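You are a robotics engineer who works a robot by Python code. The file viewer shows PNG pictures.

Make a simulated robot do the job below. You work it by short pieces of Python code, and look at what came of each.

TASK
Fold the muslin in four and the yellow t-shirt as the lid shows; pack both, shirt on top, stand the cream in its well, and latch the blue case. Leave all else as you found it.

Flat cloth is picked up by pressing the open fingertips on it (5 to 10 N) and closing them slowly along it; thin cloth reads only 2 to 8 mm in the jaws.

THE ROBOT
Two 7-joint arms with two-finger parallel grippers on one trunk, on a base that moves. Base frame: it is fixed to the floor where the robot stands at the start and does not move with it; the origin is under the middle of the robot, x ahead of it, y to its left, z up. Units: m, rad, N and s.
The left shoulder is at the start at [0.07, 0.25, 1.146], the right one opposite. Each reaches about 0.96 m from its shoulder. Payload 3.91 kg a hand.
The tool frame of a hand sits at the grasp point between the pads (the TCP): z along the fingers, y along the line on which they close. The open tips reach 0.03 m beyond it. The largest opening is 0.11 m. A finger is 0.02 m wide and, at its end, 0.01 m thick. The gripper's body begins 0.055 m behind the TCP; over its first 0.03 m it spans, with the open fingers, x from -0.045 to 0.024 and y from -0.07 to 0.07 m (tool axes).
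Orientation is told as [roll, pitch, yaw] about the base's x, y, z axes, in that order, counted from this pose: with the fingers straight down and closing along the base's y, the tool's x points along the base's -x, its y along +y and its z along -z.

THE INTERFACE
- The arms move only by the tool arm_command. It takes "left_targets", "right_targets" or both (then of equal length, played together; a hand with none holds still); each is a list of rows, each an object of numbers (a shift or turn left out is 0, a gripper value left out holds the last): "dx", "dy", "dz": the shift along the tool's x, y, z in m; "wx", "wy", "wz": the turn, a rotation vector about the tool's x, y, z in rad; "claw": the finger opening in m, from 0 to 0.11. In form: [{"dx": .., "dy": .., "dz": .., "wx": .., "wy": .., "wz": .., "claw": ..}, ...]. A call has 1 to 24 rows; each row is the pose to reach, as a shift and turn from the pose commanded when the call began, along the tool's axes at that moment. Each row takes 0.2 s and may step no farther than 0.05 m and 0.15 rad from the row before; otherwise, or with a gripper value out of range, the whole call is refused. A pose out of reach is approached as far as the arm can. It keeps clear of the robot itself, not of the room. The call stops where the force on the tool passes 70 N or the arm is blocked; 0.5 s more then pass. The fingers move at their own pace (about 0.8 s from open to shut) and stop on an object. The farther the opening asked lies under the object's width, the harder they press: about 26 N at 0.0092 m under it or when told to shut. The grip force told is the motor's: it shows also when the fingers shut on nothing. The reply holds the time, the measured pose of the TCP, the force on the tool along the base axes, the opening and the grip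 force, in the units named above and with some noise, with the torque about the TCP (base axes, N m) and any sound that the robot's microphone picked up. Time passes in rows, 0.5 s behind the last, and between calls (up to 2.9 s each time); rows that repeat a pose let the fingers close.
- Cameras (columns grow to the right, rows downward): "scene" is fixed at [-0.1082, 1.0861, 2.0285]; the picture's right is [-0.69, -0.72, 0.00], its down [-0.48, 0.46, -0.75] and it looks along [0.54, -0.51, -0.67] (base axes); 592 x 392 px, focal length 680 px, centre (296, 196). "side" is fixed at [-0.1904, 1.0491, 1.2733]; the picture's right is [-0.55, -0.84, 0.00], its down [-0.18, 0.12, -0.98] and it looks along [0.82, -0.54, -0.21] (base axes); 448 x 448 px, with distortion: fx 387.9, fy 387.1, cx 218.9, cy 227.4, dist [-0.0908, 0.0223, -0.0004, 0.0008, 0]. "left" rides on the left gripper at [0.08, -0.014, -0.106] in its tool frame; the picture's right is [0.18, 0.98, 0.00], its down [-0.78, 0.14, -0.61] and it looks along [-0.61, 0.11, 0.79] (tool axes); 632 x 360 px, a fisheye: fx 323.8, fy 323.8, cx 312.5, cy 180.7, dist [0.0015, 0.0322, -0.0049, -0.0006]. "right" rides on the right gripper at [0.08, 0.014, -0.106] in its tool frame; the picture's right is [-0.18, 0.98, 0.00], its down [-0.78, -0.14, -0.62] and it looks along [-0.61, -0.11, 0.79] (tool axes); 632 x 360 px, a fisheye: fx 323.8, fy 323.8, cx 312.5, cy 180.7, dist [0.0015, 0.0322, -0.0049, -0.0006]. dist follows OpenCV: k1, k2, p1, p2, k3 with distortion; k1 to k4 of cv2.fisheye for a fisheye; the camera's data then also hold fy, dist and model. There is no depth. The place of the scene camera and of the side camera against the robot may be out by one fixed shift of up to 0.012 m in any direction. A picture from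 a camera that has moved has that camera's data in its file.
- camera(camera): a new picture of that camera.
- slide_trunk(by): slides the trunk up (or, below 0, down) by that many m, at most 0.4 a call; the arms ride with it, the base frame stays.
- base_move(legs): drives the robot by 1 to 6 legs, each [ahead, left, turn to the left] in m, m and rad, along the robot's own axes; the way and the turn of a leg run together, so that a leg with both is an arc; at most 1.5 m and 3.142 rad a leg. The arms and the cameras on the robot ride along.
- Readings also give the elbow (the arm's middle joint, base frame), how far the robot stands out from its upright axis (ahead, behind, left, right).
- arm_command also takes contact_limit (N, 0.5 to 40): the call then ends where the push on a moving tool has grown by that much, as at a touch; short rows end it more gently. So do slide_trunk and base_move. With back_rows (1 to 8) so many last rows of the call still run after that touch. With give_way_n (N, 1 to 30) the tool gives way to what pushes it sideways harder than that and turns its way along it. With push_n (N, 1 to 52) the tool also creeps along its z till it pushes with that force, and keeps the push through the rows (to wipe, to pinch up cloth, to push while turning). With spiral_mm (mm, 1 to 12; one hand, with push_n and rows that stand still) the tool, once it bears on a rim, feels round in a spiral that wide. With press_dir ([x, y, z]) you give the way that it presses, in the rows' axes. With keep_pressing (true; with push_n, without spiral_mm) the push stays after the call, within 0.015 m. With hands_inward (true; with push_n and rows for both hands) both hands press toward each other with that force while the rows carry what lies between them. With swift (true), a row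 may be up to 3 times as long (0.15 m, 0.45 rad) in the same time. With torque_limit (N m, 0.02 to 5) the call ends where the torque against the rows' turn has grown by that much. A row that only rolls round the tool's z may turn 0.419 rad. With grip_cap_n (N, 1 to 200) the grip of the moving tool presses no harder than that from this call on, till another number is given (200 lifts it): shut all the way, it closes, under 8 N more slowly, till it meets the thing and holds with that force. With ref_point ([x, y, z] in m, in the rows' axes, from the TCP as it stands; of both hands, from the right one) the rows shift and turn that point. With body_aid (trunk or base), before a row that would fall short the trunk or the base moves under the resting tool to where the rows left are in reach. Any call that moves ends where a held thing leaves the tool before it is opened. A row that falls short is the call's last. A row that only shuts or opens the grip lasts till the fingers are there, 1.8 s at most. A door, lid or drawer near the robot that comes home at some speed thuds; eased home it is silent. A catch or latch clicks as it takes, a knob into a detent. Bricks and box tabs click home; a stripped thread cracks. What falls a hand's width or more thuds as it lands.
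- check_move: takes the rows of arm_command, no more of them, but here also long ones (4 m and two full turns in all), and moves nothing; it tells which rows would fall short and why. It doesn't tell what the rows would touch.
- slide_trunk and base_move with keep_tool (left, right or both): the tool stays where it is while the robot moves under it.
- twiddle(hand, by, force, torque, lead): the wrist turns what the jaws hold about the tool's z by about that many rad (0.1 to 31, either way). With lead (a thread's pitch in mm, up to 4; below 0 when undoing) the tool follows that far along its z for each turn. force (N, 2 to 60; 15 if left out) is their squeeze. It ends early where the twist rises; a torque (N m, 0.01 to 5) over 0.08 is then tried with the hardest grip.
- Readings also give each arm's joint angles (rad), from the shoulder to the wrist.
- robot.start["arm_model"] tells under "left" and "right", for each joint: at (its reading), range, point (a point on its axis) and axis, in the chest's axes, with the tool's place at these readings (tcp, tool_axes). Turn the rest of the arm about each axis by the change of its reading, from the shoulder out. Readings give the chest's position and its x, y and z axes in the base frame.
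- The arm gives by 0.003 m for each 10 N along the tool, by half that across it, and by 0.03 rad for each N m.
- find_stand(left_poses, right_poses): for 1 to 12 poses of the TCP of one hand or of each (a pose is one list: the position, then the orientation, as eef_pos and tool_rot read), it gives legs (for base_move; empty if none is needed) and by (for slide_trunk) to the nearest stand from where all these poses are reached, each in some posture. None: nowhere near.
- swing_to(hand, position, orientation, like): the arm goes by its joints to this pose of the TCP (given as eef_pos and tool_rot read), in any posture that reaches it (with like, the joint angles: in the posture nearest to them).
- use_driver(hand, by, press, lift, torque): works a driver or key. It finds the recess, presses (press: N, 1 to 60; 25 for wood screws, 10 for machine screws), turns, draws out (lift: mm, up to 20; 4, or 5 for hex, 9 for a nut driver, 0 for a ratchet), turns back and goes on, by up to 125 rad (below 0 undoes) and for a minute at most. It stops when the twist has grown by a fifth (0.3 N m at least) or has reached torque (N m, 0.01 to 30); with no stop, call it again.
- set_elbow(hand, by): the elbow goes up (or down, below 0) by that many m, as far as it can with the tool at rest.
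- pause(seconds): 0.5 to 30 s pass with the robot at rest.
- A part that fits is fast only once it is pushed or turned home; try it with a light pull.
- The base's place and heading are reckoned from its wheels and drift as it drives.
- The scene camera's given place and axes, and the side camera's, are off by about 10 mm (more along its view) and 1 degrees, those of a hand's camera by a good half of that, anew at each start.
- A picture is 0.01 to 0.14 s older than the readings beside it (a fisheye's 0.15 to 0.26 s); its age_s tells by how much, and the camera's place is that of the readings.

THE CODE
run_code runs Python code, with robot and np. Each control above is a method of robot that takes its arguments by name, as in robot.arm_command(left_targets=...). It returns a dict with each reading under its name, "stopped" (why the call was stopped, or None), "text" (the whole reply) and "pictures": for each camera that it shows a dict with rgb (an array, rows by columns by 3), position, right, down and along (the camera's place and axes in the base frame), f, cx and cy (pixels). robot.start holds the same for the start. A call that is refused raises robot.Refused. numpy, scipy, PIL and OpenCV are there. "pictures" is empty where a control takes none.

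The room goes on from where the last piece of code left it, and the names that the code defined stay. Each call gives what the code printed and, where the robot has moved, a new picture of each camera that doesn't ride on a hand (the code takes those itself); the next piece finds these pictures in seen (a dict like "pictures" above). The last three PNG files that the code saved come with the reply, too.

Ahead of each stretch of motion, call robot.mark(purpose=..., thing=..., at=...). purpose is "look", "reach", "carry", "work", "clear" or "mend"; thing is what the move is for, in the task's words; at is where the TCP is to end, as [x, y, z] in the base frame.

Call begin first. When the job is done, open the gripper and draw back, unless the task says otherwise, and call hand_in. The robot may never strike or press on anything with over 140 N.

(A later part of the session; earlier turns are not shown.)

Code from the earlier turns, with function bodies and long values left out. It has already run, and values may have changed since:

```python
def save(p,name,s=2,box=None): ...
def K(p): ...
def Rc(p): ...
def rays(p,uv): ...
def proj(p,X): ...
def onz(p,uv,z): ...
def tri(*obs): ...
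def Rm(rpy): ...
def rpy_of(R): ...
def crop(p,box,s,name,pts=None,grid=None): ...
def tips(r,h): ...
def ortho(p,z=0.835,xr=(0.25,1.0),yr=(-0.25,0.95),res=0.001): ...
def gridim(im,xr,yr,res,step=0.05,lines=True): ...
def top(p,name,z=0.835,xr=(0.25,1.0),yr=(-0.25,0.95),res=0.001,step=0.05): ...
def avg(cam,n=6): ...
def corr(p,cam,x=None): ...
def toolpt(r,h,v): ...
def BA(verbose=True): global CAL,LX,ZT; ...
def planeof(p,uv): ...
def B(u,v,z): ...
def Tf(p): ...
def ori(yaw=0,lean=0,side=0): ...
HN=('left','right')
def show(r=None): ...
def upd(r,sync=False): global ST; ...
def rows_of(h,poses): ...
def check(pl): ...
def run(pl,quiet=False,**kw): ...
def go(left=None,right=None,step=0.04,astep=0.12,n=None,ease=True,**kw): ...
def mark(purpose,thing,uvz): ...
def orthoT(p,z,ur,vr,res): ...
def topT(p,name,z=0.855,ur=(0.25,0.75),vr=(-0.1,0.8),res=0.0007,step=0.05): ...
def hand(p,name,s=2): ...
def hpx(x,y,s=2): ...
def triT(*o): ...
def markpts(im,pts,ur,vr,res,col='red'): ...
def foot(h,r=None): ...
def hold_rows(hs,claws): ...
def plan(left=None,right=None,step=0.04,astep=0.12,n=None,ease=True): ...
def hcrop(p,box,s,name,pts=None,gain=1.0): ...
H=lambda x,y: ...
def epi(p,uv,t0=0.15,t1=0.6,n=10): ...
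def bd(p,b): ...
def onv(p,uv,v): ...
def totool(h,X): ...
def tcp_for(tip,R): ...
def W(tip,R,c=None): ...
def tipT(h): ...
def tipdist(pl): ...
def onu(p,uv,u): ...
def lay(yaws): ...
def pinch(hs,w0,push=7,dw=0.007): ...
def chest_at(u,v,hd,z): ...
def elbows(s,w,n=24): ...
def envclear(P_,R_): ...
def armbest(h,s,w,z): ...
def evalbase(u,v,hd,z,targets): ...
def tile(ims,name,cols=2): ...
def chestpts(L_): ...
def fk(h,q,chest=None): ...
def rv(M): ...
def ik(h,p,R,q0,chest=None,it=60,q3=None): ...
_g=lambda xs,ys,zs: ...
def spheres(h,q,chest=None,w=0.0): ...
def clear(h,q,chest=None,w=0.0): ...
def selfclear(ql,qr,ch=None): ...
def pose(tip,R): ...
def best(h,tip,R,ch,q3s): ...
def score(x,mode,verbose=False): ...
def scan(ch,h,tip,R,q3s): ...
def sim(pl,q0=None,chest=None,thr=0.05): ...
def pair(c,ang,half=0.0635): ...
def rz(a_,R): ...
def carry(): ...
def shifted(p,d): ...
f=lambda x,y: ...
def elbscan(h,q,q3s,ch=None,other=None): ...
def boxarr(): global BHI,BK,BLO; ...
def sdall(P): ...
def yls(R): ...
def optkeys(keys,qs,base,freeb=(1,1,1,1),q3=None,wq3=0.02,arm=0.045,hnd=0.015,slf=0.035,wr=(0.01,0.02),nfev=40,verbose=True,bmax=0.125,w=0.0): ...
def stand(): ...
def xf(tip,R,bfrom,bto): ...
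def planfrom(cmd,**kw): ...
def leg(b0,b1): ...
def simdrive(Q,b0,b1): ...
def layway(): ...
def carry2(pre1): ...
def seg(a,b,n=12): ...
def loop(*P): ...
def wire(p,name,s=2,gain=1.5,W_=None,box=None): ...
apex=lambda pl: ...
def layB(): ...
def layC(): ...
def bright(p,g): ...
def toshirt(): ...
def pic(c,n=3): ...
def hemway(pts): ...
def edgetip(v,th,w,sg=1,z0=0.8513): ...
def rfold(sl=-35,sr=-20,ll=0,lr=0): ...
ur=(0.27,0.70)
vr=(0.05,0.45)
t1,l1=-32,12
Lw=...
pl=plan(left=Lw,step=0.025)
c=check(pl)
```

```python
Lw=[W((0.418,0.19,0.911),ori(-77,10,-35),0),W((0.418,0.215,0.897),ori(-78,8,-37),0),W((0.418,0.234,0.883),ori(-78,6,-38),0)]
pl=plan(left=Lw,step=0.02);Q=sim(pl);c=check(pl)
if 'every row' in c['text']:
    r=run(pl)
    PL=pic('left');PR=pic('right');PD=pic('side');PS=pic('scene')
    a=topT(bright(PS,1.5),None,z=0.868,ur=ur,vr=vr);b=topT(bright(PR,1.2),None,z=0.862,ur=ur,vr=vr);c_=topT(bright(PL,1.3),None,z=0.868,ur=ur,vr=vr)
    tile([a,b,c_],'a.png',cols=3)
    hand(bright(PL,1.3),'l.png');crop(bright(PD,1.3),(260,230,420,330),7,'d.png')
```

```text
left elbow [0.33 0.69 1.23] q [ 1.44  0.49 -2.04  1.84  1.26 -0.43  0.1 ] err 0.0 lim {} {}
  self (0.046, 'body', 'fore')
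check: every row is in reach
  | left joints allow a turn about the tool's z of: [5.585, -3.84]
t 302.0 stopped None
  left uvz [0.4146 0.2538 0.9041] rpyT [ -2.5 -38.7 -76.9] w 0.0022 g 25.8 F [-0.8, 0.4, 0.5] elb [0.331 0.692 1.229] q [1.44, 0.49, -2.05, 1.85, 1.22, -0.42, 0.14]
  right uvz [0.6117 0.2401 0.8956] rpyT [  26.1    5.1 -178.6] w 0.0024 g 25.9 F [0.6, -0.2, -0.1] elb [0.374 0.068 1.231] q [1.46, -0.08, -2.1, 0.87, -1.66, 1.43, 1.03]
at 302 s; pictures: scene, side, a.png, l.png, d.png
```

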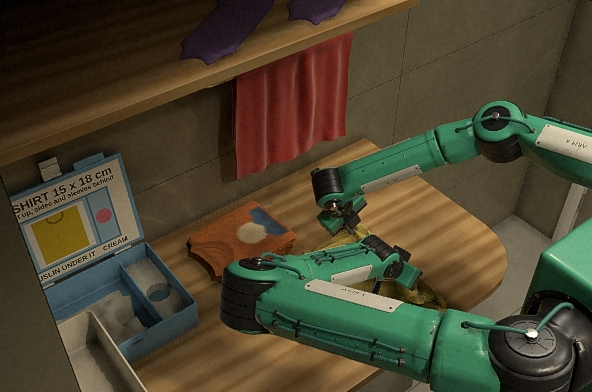

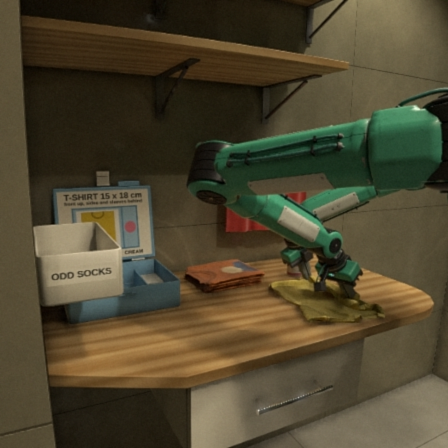

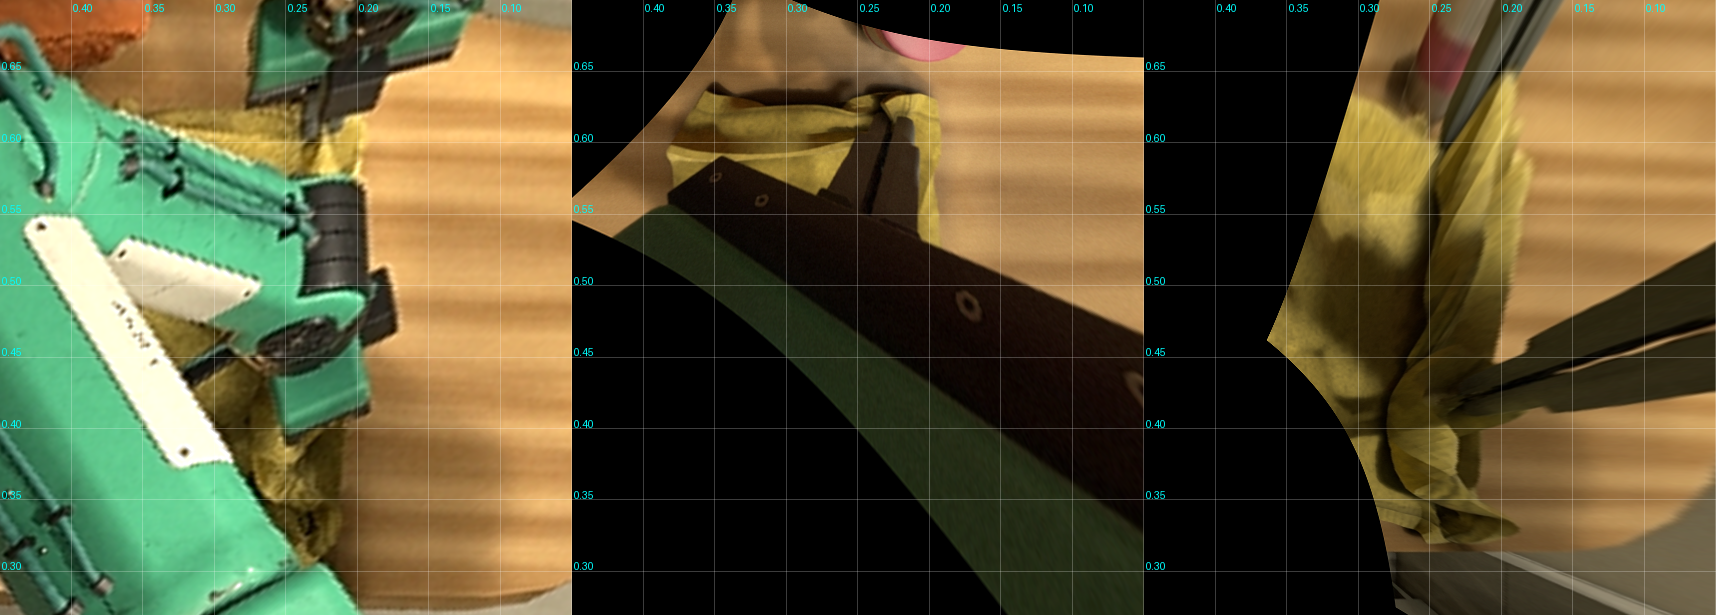

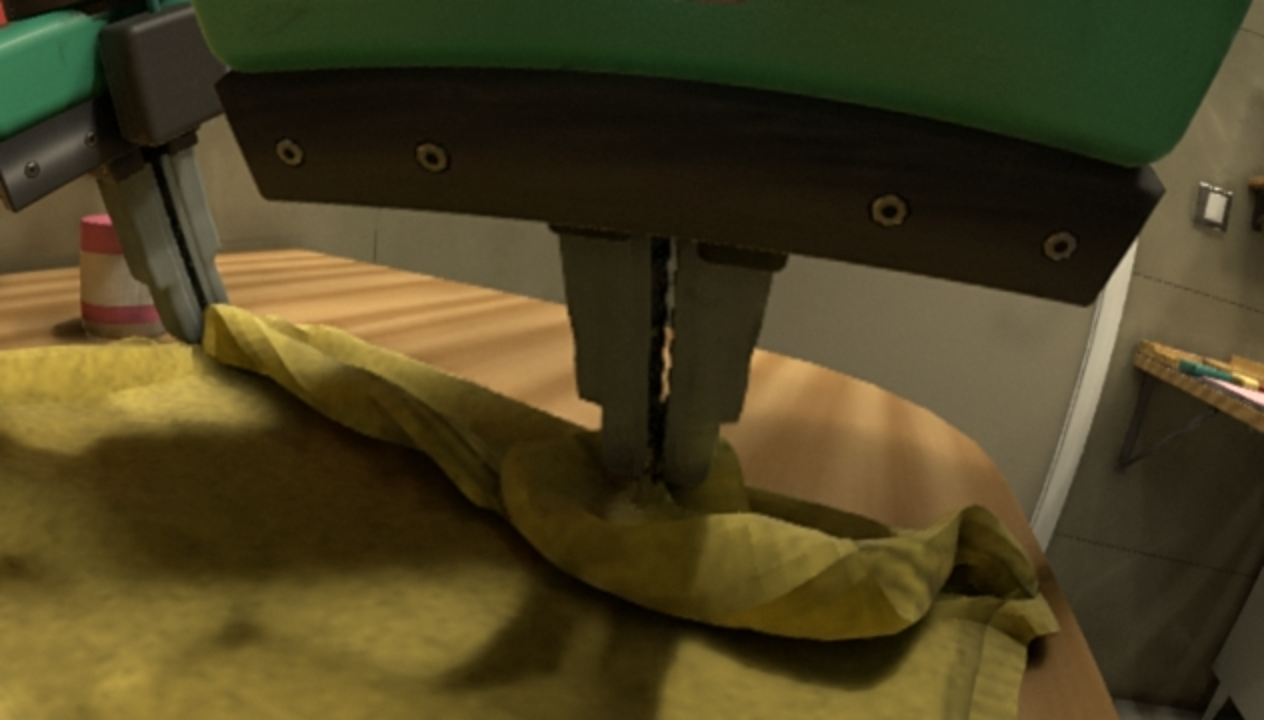

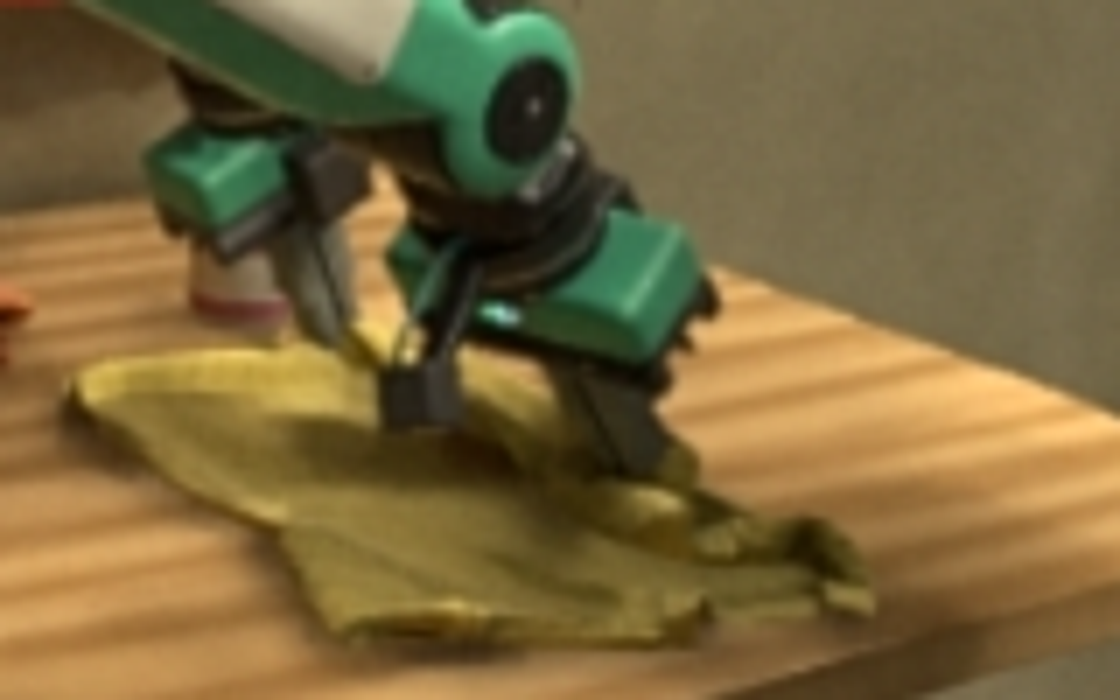

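```python
mark('clear','yellow t-shirt',(0.425,0.33,0.97))
Lw=[W((0.418,0.240,0.877),ori(-78,6,-38),0),W((0.418,0.242,0.877),ori(-78,6,-38),0.022)]
Rw=[W((0.614,0.232,0.867),ori(-180,5,-28),0),W((0.614,0.233,0.868),ori(-180,5,-28),0.016)]
p1=plan(left=Lw[:1],right=Rw[:1],n=2,ease=False)
last={h:p1[h][-1] for h in HN}
for h,c in(('left',0.022),('right',0.016)): p1[h]+= [(last[h][0],last[h][1],c)]*3
p2=planfrom({h:p1[h][-1] for h in HN},left=[W((0.42,0.262,0.90),ori(-78,6,-36),0.026),W((0.425,0.32,0.95),ori(-70,5,-25),0.03)],right=[W((0.613,0.246,0.892),ori(-180,5,-26),0.018),W((0.605,0.245,0.95),ori(-180,5,-12),0.024)],step=0.025)
pl={h:p1[h]+p2[h] for h in HN}
Q=sim(pl);c=check(pl)
if 'every row' in c['text']:
    r=run(pl)
    PL=pic('left');PR=pic('right');PD=pic('side');PS=pic('scene')
    a=topT(bright(PS,1.5),None,z=0.868,ur=ur,vr=vr);b=topT(bright(PR,1.2),None,z=0.862,ur=ur,vr=vr);c_=topT(bright(PL,1.3),None,z=0.868,ur=ur,vr=vr)
    tile([a,b,c_],'a.png',cols=3)
    tile([hand(bright(PL,1.3),None,1.5),hand(bright(PR,1.3),None,1.5)],'l.png',cols=1);crop(bright(PD,1.3),(260,230,420,330),7,'d.png')
```

```text
left elbow [0.31 0.73 1.31] q [ 1.68  0.61 -2.09  1.97  1.49 -0.67  0.12] err 0.0 lim {} {}
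right elbow [0.38 0.01 1.28] q [ 1.59  0.08 -1.96  1.12 -1.57  1.37  1.06] err 0.0002 lim {} {'orange': (0.035, 'body')}
  self (0.074, 'body', 'body')
check: every row is in reach
  | left joints allow a turn about the tool's z of: [3.142, -2.967] / right joints allow a turn about the tool's z of: [1.92, -4.014]
t 309.6 stopped None
  left uvz [0.4215 0.3338 0.9746] rpyT [ -4.1 -25.4 -68.9] w 0.0312 g 0.1 F [-0.4, 0.3, 0.2] elb [0.31  0.735 1.312] q [1.68, 0.61, -2.09, 1.98, 1.47, -0.67, 0.14]
  right uvz [0.6018 0.251  0.976 ] rpyT [  12.3    5.1 -179.2] w 0.0224 g 0.1 F [-0.1, 0.0, 0.2] elb [0.381 0.002 1.285] q [1.59, 0.09, -1.96, 1.14, -1.58, 1.37, 1.08]
at 310 s; pictures: scene, side, a.png, l.png, d.png
```

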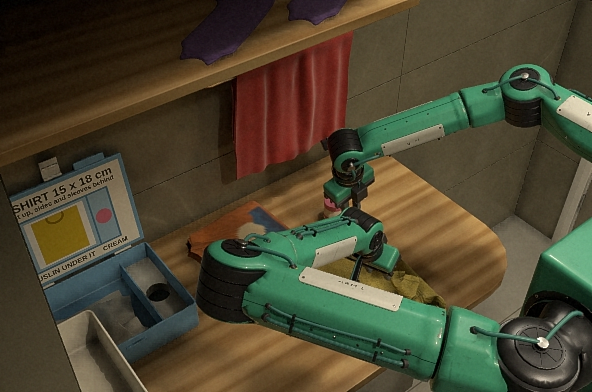

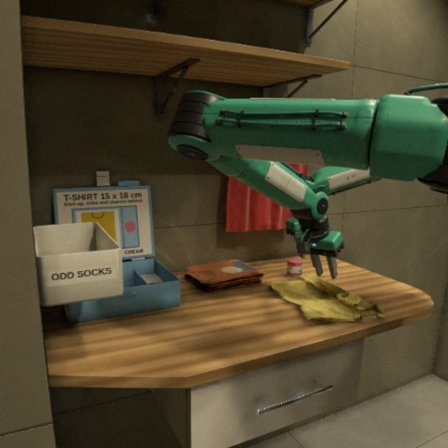

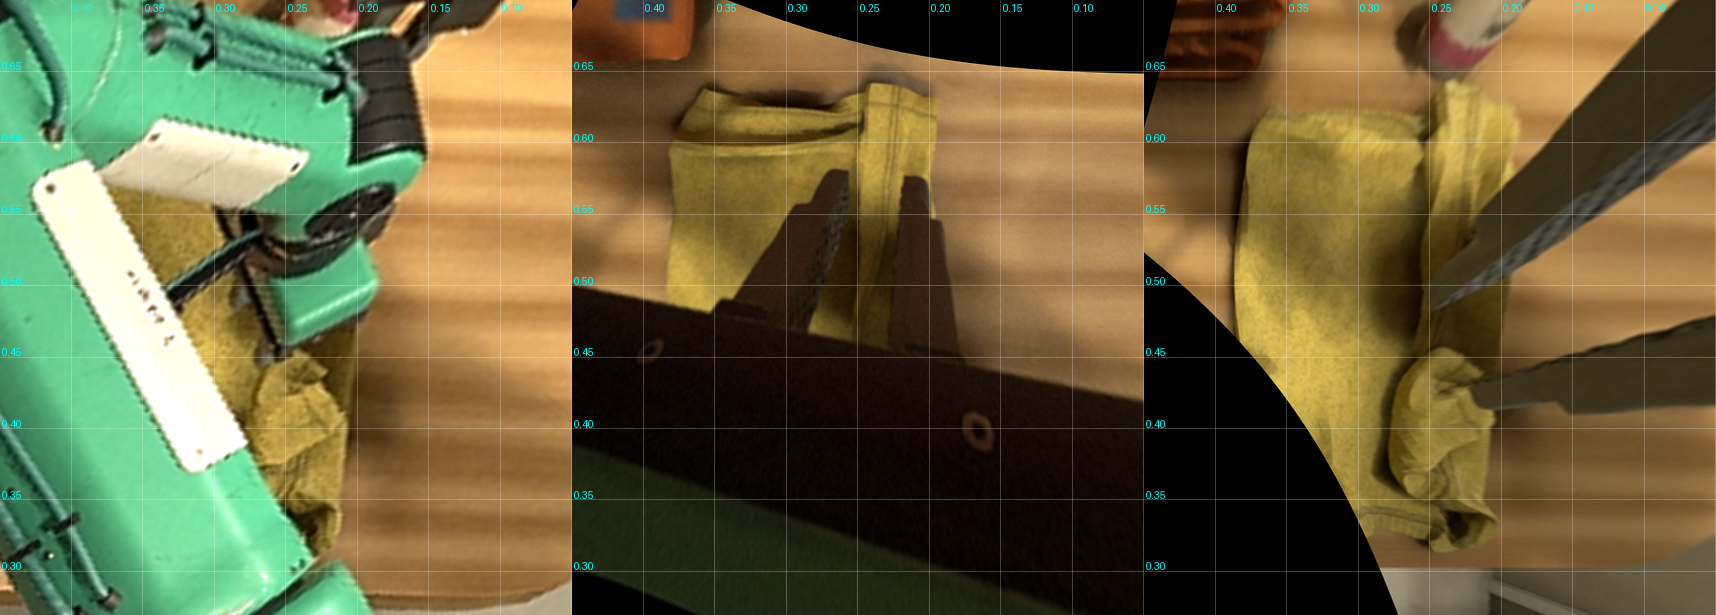

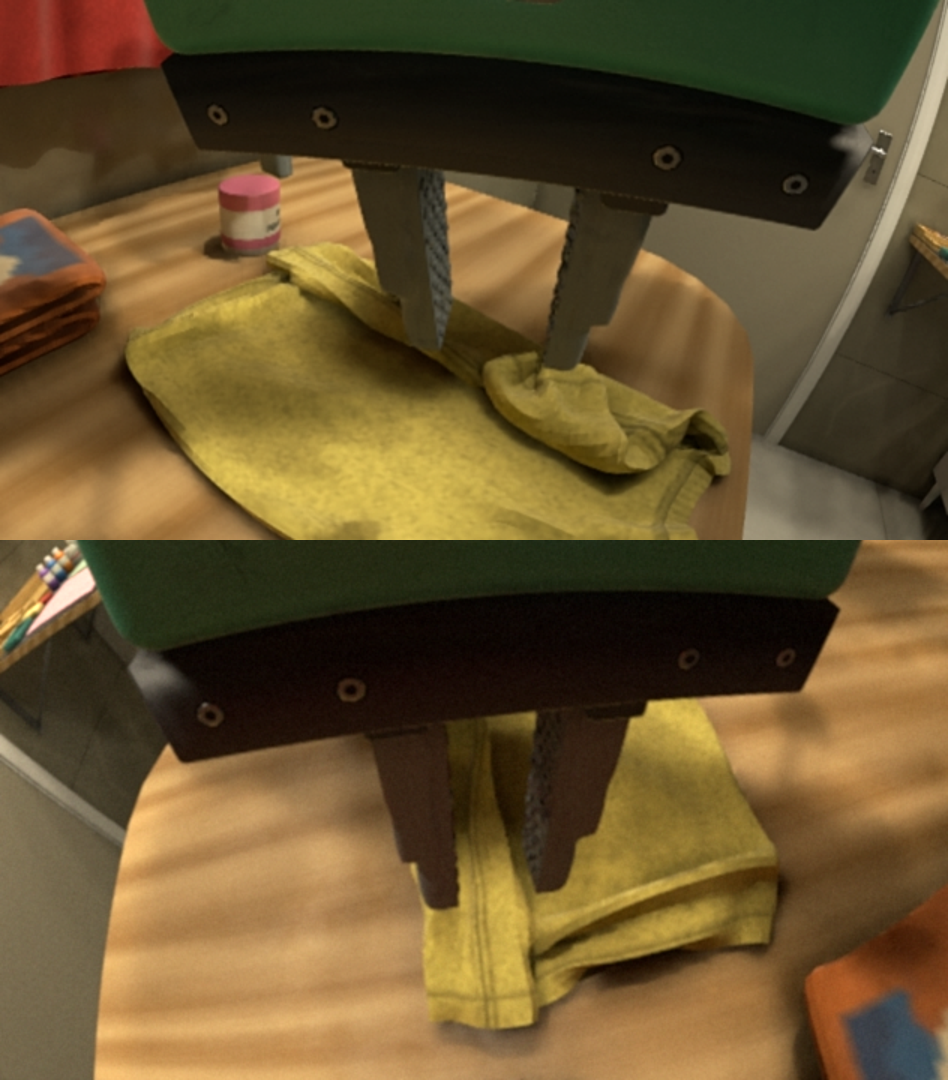

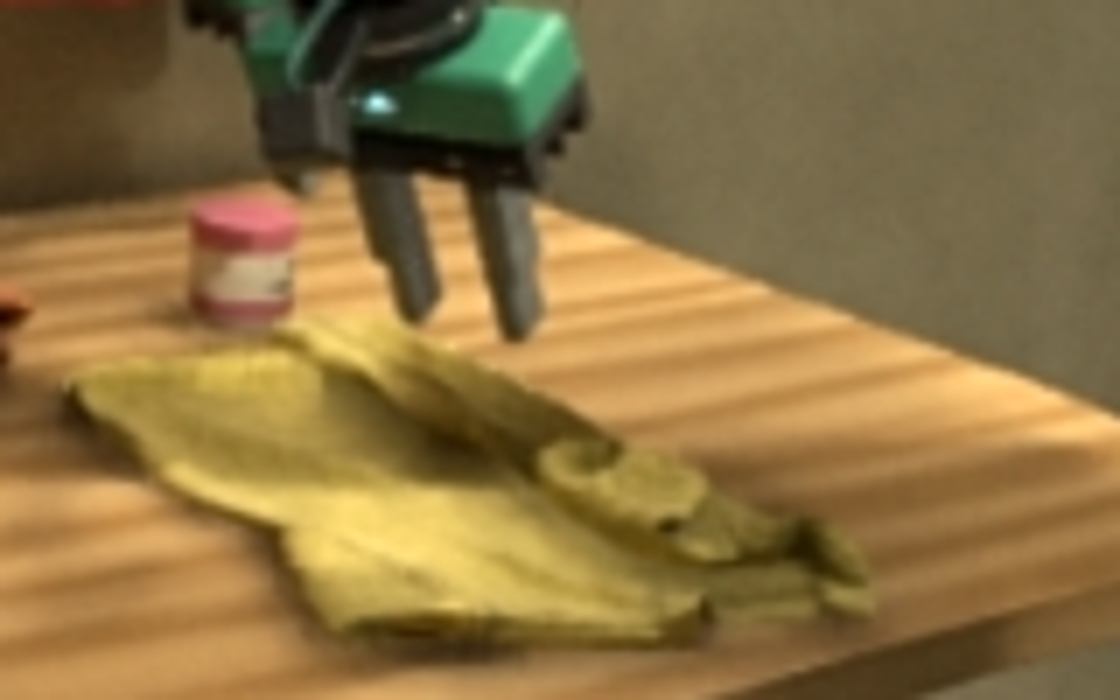

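```python
RF=(PL,PR,PS)
for yl in (0,-180):
  for yr,lr in((-180,12),(-180,20),(-200,14)):
    Lw=[W((0.49,0.43,0.96),ori(-70+(yl+70)*.35,4,-18),0.034),W((0.585,0.42,0.945),ori(-70+(yl+70)*.8,2,-13),0.034),W((0.615,0.354,0.89),ori(yl,0,-10),0.034)]
    Rw=[W((0.52,0.21,0.955),ori(-180,10,-3),0.034),W((0.415,0.27,0.94),ori((yr-180)/2,lr,0),0.034),W((0.395,0.397,0.89),ori(yr,lr,-6),0.034)]
    pl=plan(left=Lw,right=Rw);print(yl,yr,lr,len(pl['left']));Q=sim(pl)
    Lw2=[W((0.615,0.354,0.856),ori(yl,0,-10),0),W((0.615,0.35,0.88),ori(yl,0,0),0),W((0.615,0.318,0.87),ori(yl,3,28),0)]
    Rw2=[W((0.395,0.397,0.856),ori(yr,lr,-6),0),W((0.395,0.36,0.91),ori(yr,lr,8),0),W((0.395,0.285,0.877),ori(yr,lr,38),0)]
    p2=planfrom({h:pl[h][-1] for h in HN},left=Lw2,right=Rw2);sim(p2,Q)
```

```text
0 -180 12 14
left elbow [0.37 0.61 1.27] q [ 1.57  0.28 -2.11  1.12  1.97 -0.97  0.7 ] err 0.0 lim {} {'orange': (0.042, 'finger')}
right elbow [0.38 0.08 1.25] q [ 1.51 -0.11 -1.99  1.56 -1.83  1.3   1.77] err 0.0 lim {} {}
  self (0.024, 'cam', 'cam')
left elbow [0.37 0.43 1.25] q [ 1.53 -0.19 -2.39  0.77  1.8  -1.35  0.94] err 0.0 lim {} {'orange': (0.032, 'finger')}
right elbow [ 0.32 -0.19  1.2 ] q [ 1.33  0.58 -1.97  1.97 -2.31  0.52  1.75] err 0.0 lim {} {}
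  self (0.035, 'cam', 'cam')
0 -180 20 14
left elbow [0.37 0.61 1.27] q [ 1.57  0.28 -2.11  1.12  1.97 -0.97  0.7 ] err 0.0 lim {} {'orange': (0.042, 'finger')}
right elbow [0.37 0.09 1.25] q [ 1.51 -0.13 -2.01  1.62 -1.99  1.34  1.9 ] err 0.0 lim {} {}
  self (0.047, 'cam', 'cam')
left elbow [0.37 0.43 1.25] q [ 1.53 -0.19 -2.39  0.77  1.8  -1.35  0.94] err 0.0 lim {} {'orange': (0.032, 'finger')}
right elbow [ 0.31 -0.19  1.19] q [ 1.31  0.58 -2.    2.02 -2.68  0.59  2.02] err 0.0 lim {} {}
  self (0.058, 'cam', 'cam')
0 -200 14 14
left elbow [0.37 0.61 1.27] q [ 1.57  0.28 -2.11  1.12  1.97 -0.97  0.7 ] err 0.0 lim {} {'orange': (0.042, 'finger')}
right elbow [0.38 0.08 1.24] q [ 1.48 -0.1  -1.97  1.58 -1.9   1.34  2.15] err 0.0 lim {} {}
  self (0.046, 'cam', 'cam')
left elbow [0.37 0.43 1.25] q [ 1.53 -0.19 -2.39  0.77  1.8  -1.35  0.94] err 0.0 lim {} {'orange': (0.032, 'finger')}
right elbow [ 0.31 -0.19  1.19] q [ 1.3   0.59 -1.94  1.98 -2.39  0.55  2.13] err 0.0 lim {} {}
  self (0.046, 'cam', 'cam')
-180 -180 12 19
left elbow [0.36 0.62 1.25] q [ 1.49  0.31 -1.95  1.13  1.82 -1.06 -2.41] err 0.0 lim {} {'orange': (0.042, 'finger')}
right elbow [0.38 0.08 1.25] q [ 1.51 -0.11 -1.98  1.56 -1.84  1.3   1.77] err 0.0 lim {} {}
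  self (0.075, 'fore', 'wrist')
left elbow [0.37 0.44 1.24] q [ 1.48 -0.15 -2.23  0.77  1.63 -1.42 -2.19] err 0.0 lim {} {'orange': (0.032, 'finger')}
right elbow [ 0.32 -0.19  1.19] q [ 1.33  0.58 -1.97  1.97 -2.31  0.52  1.74] err 0.0 lim {} {}
  self (0.076, 'fore', 'wrist')
-180 -180 20 19
left elbow [0.36 0.62 1.25] q [ 1.49  0.31 -1.95  1.13  1.82 -1.06 -2.41] err 0.0 lim {} {'orange': (0.042, 'finger')}
right elbow [0.37 0.09 1.25] q [ 1.5  -0.13 -2.01  1.62 -1.99  1.34  1.9 ] err 0.0 lim {} {}
  self (0.08, 'body', 'body')
left elbow [0.37 0.44 1.24] q [ 1.48 -0.15 -2.23  0.77  1.63 -1.42 -2.19] err 0.0 lim {} {'orange': (0.032, 'finger')}
right elbow [ 0.31 -0.19  1.19] q [ 1.31  0.58 -1.99  2.02 -2.68  0.59  2.01] err 0.0 lim {} {}
  self (0.089, 'fore', 'cam')
-180 -200 14 19
left elbow [0.36 0.62 1.25] q [ 1.49  0.31 -1.95  1.13  1.82 -1.06 -2.41] err 0.0 lim {} {'orange': (0.042, 'finger')}
right elbow [0.37 0.08 1.24] q [ 1.48 -0.1  -1.96  1.58 -1.9   1.34  2.14] err 0.0 lim {} {}
  self (0.08, 'body', 'body')
left elbow [0.37 0.44 1.24] q [ 1.48 -0.15 -2.23  0.77  1.63 -1.42 -2.19] err 0.0 lim {} {'orange': (0.032, 'finger')}
right elbow [ 0.31 -0.19  1.18] q [ 1.3   0.59 -1.94  1.98 -2.39  0.55  2.13] err 0.0 lim {} {}
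  self (0.082, 'fore', 'wrist')
at 310 s; pictures: none, as the robot has not moved
```

```python
yl,yr,lr=-180,-203,2
Lw=[W((0.49,0.43,0.96),ori(-70+(yl+70)*.35,4,-18),0.034),W((0.585,0.42,0.945),ori(-70+(yl+70)*.8,2,-13),0.034),W((0.613,0.358,0.895),ori(yl,0,-9),0.034)]
Rw=[W((0.52,0.21,0.955),ori(-184,10,-3),0.034),W((0.415,0.27,0.94),ori(-194,8,0),0.034),W((0.395,0.397,0.895),ori(yr,lr,-6),0.034)]
pl=plan(left=Lw,right=Rw);Q=sim(pl);c=check(pl)
if 'every row' in c['text']:
    mark('reach','yellow t-shirt',(0.613,0.36,0.886))
    r=run(pl)
    PL=pic('left');PR=pic('right');PD=pic('side');PS=pic('scene')
    ur=(0.27,0.70);vr=(0.12,0.50)
    def three(z=0.86,g=1.3,extra=None):
        ims=[topT(bright(p,g),None,z=z,ur=ur,vr=vr) for p in(PS,PR,PL)]
        for im in ims: markpts(im,foot('left')+foot('right'),ur,vr,0.0007,'red')
        tile(ims,'a.png',cols=3)
    three()
    tile([hand(bright(PL,1.3),None,1.5),hand(bright(PR,1.3),None,1.5)],'l.png',cols=1);crop(bright(PD,1.3),(250,230,410,330),7,'d.png')
```

```text
left elbow [0.36 0.63 1.25] q [ 1.51  0.32 -1.95  1.14  1.81 -1.07 -2.39] err 0.0 lim {} {'orange': (0.047, 'finger')}
right elbow [0.38 0.07 1.24] q [ 1.48 -0.09 -1.92  1.47 -1.66  1.33  2.01] err 0.0 lim {} {}
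  self (0.048, 'fore', 'wrist')
check: every row is in reach
  | left joints allow a turn about the tool's z of: [0.524, -5.585] / right joints allow a turn about the tool's z of: [1.047, -4.887]
t 314.1 stopped None
  left uvz [0.6116 0.3642 0.9213] rpyT [   9.1   -0.1 -179.7] w 0.0342 g 0.0 F [-0.2, 0.5, 0.5] elb [0.359 0.63  1.253] q [1.51, 0.33, -1.96, 1.17, 1.8, -1.06, -2.37]
  right uvz [0.3923 0.3995 0.9203] rpyT [  5.    4.5 157.3] w 0.0334 g 0.0 F [-0.1, 0.0, 0.3] elb [0.374 0.073 1.243] q [1.48, -0.09, -1.93, 1.49, -1.67, 1.32, 2.02]
at 314 s; pictures: scene, side, a.png, l.png, d.png
```

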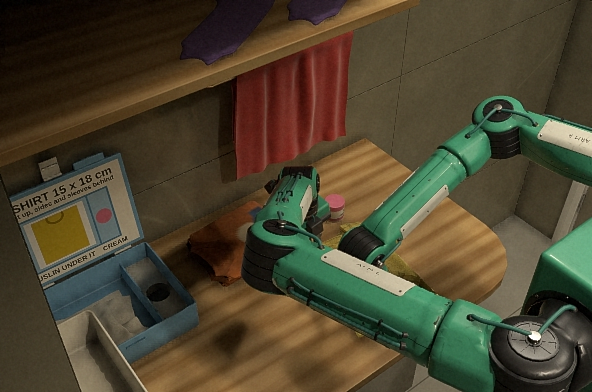

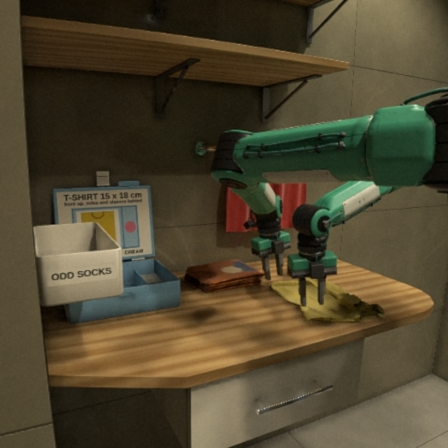

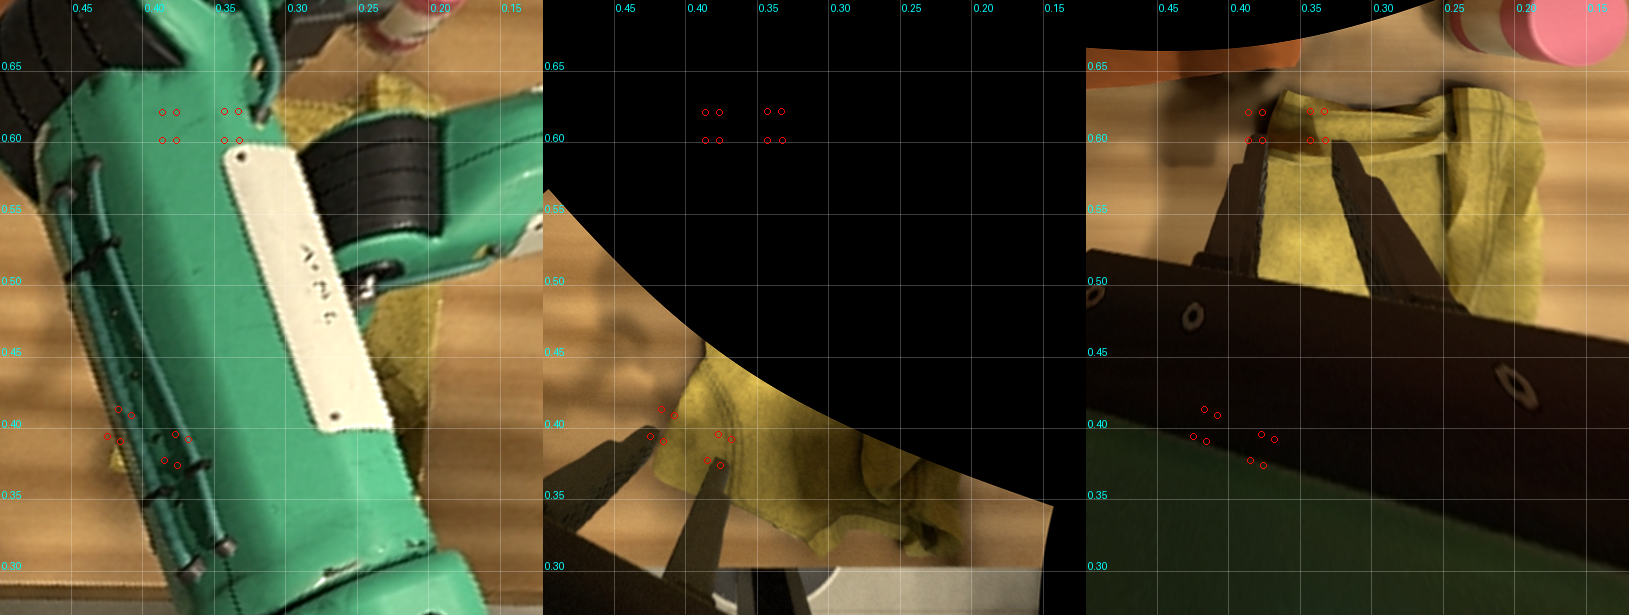

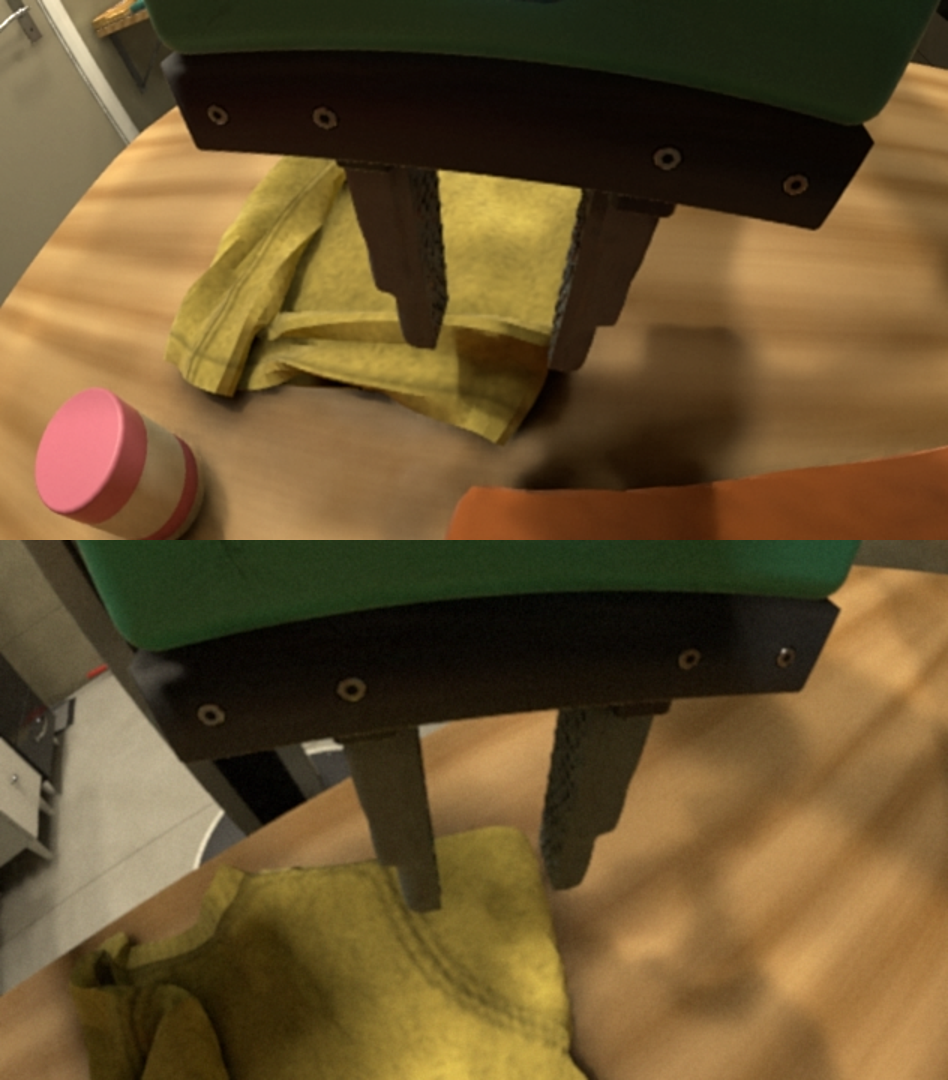

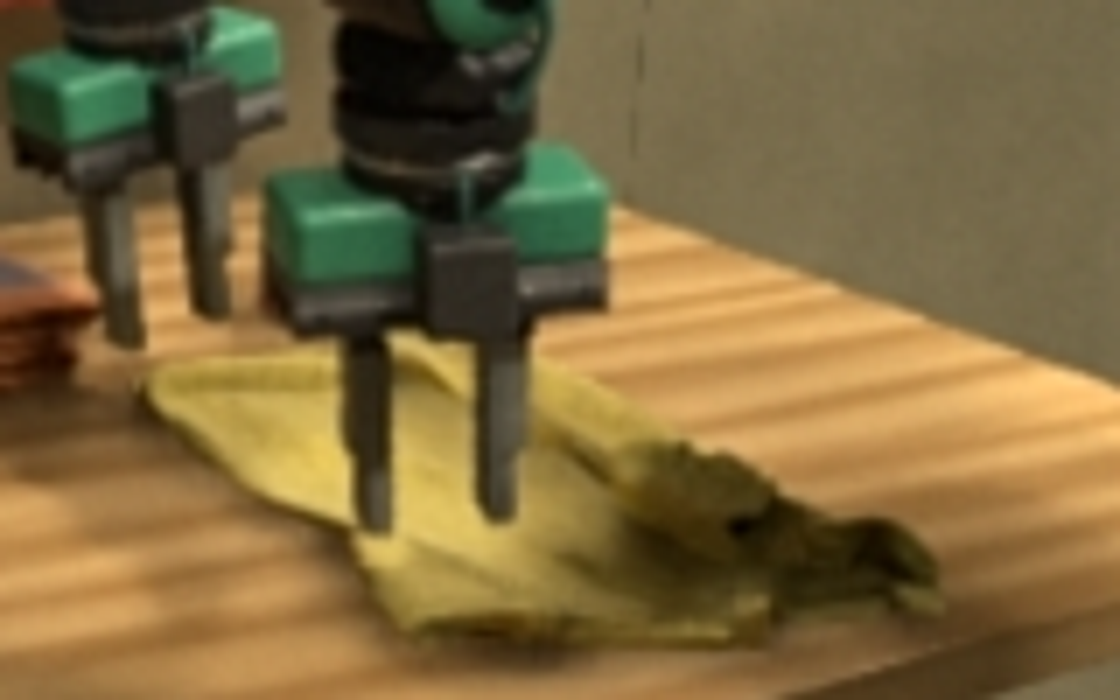

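```python
Lw=[W((0.616,0.359,0.875),ori(-184,0,-9),0.034),W((0.617,0.359,0.859),ori(-186,0,-9),0.034)]
Rw=[W((0.393,0.402,0.878),ori(-203,0,-8),0.034),W((0.392,0.403,0.862),ori(-203,-2,-9),0.034)]
pl=plan(left=Lw,right=Rw,step=0.012);Q=sim(pl);c=check(pl)
if 'every row' in c['text']:
    r=run(pl)
    PL=pic('left');PR=pic('right');PD=pic('side')
    a=hcrop(PL,(220,140,430,330),4,None,gain=1.6);b=hcrop(PR,(220,140,430,330),4,None,gain=1.6)
    tile([a,b],'a.png');crop(bright(PD,1.3),(250,230,410,330),7,'d.png')
    print(np.round(foot('left'),3),np.round(foot('right'),3))
```

```text
left elbow [0.36 0.62 1.23] q [ 1.44  0.29 -1.95  1.07  1.79 -1.04 -2.53] err 0.0002 lim {} {'orange': (0.027, 'finger')}
right elbow [0.37 0.1  1.22] q [ 1.42 -0.15 -1.95  1.34 -1.61  1.35  1.93] err 0.0001 lim {} {}
  self (0.03, 'fore', 'wrist')
check: every row is in reach
  | left joints allow a turn about the tool's z of: [0.349, -5.76] / right joints allow a turn about the tool's z of: [1.047, -4.887]
t 315.4 stopped None
  left uvz [0.6154 0.3649 0.8872] rpyT [  9.1   0.8 174.1] w 0.0342 g 0.0 F [-1.3, 1.1, 6.3] elb [0.358 0.62  1.227] q [1.44, 0.3, -1.94, 1.09, 1.78, -1.04, -2.52]
  right uvz [0.3915 0.4067 0.8873] rpyT [  9.4   1.8 157.1] w 0.0334 g 0.0 F [0.0, 0.0, -0.2] elb [0.367 0.094 1.217] q [1.42, -0.14, -1.95, 1.35, -1.62, 1.35, 1.94]
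[[0.604 0.344 0.86 ]
 [0.603 0.335 0.862]
 [0.623 0.342 0.86 ]
 [0.622 0.332 0.862]
 [0.607 0.378 0.855]
 [0.608 0.388 0.853]
 [0.627 0.376 0.855]
 [0.628 0.386 0.853]] [[0.375 0.391 0.86 ]
 [0.371 0.382 0.862]
 [0.393 0.383 0.861]
 [0.389 0.374 0.862]
 [0.388 0.421 0.855]
 [0.392 0.43  0.853]
 [0.406 0.413 0.855]
 [0.41  0.422 0.854]]
at 315 s; pictures: scene, side, a.png, d.png
```

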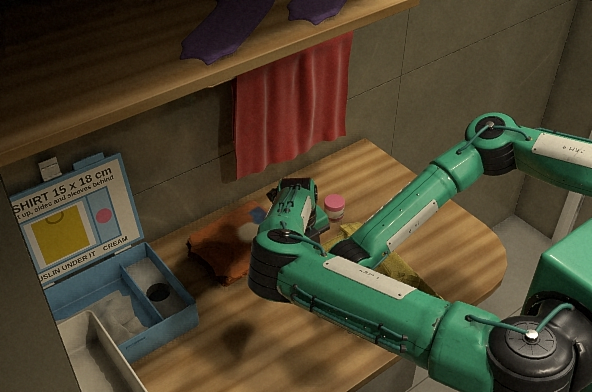

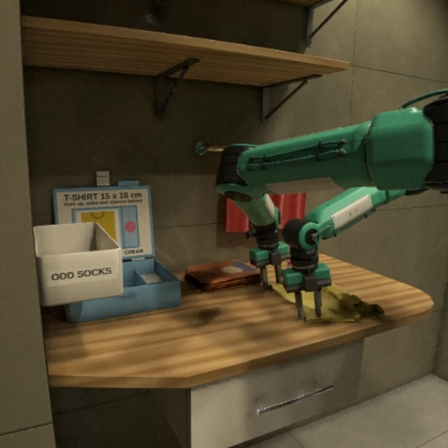

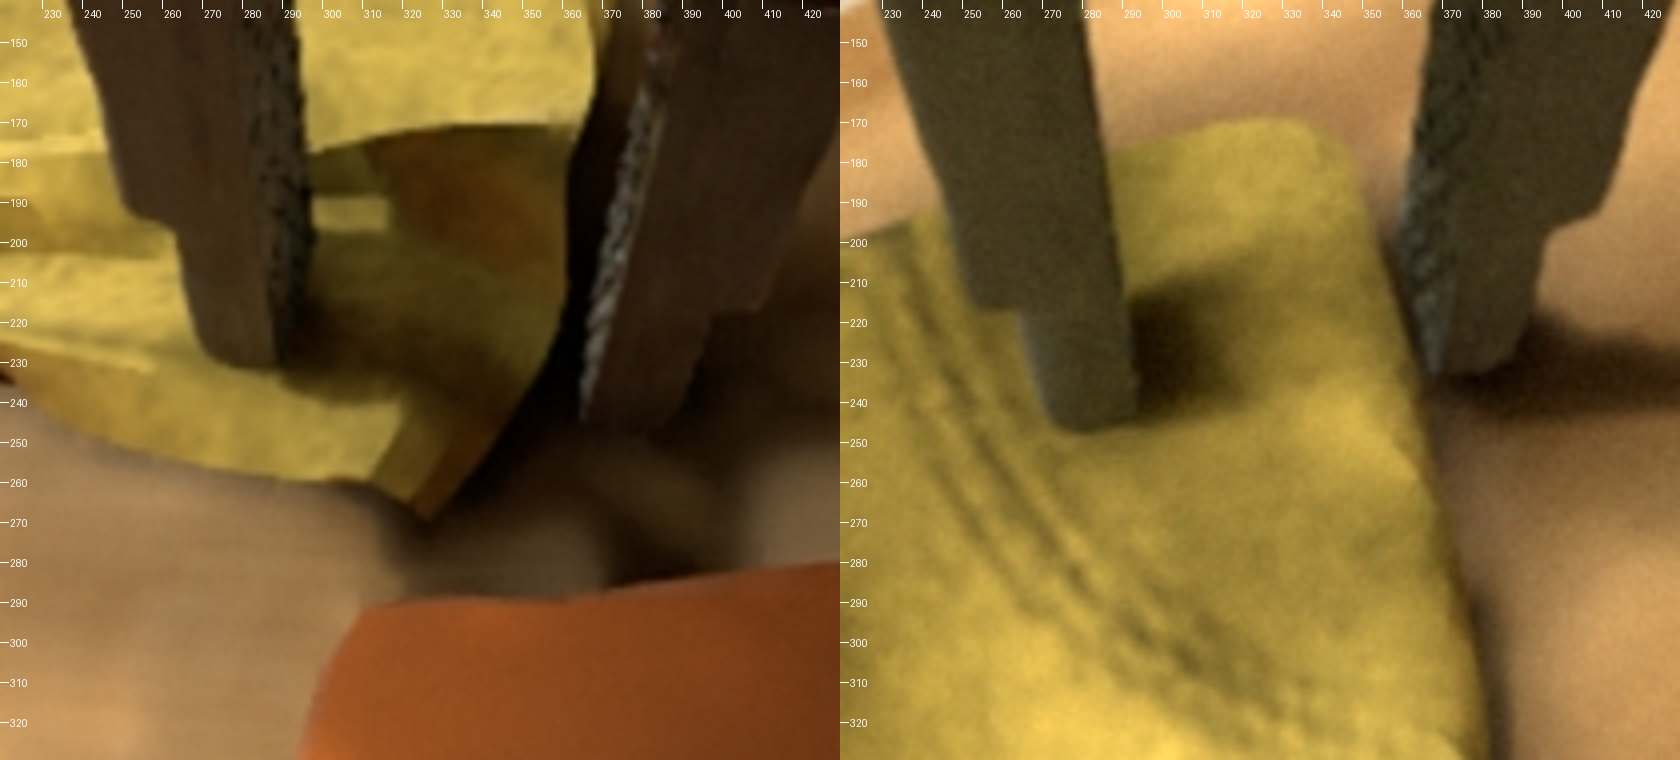

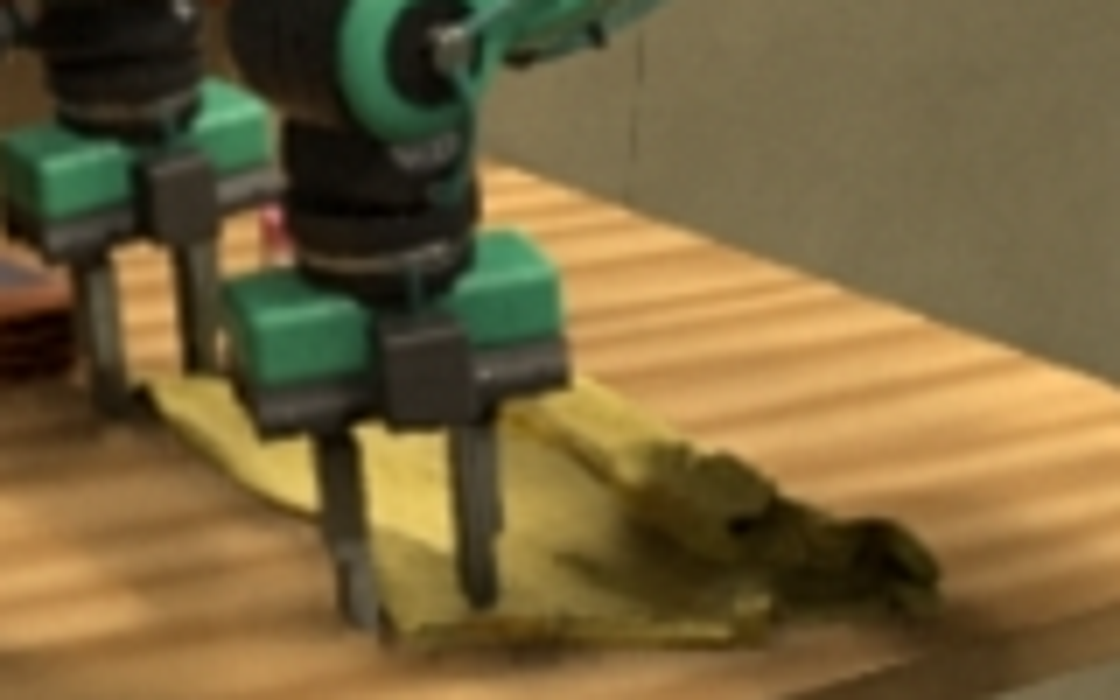

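```python
tl=tipT('left');tr=tipT('right');print(tl,tr)
a=W((tl[0],tl[1]-0.001,tl[2]-0.0022),ori(-186,0,-5));b=W((tr[0],tr[1],tr[2]-0.0035),ori(-203,-2,-6))
cl=[0.034,0.034,0.028,0.021,0.014,0,0,0,0]
pl={'left':[(B(*a[0]),a[1],c) for c in cl],'right':[(B(*b[0]),b[1],c) for c in cl]}
r=run(pl,push_n=6)
PL=pic('left');PR=pic('right');PD=pic('side')
a=hcrop(PL,(220,140,430,330),4,None,gain=1.6);b=hcrop(PR,(220,140,430,330),4,None,gain=1.6)
tile([a,b],'a.png');crop(bright(PD,1.3),(250,230,410,330),7,'d.png')
print(tipT('left'),tipT('right'))
```

```text
[0.6153 0.3601 0.8576] [0.3905 0.4019 0.8577]
  | left joints allow a turn about the tool's z of: [0.524, -5.585] / right joints allow a turn about the tool's z of: [1.047, -4.887]
t 323.0 stopped None
  left uvz [0.6139 0.3621 0.8851] rpyT [  5.4   0.6 174.1] w 0.0044 g 4.0 F [0.3, 0.5, 6.1] elb [0.362 0.609 1.23 ] q [1.45, 0.27, -1.96, 1.09, 1.74, -1.07, -2.47]
  right uvz [0.3895 0.4039 0.8846] rpyT [  6.7   0.6 157.5] w 0.0062 g 2.9 F [-0.7, -1.0, 5.0] elb [0.369 0.081 1.214] q [1.41, -0.11, -1.95, 1.39, -1.64, 1.31, 1.95]
[0.6139 0.3592 0.8552] [0.3885 0.4006 0.8548]
at 323 s; pictures: scene, side, a.png, d.png
```

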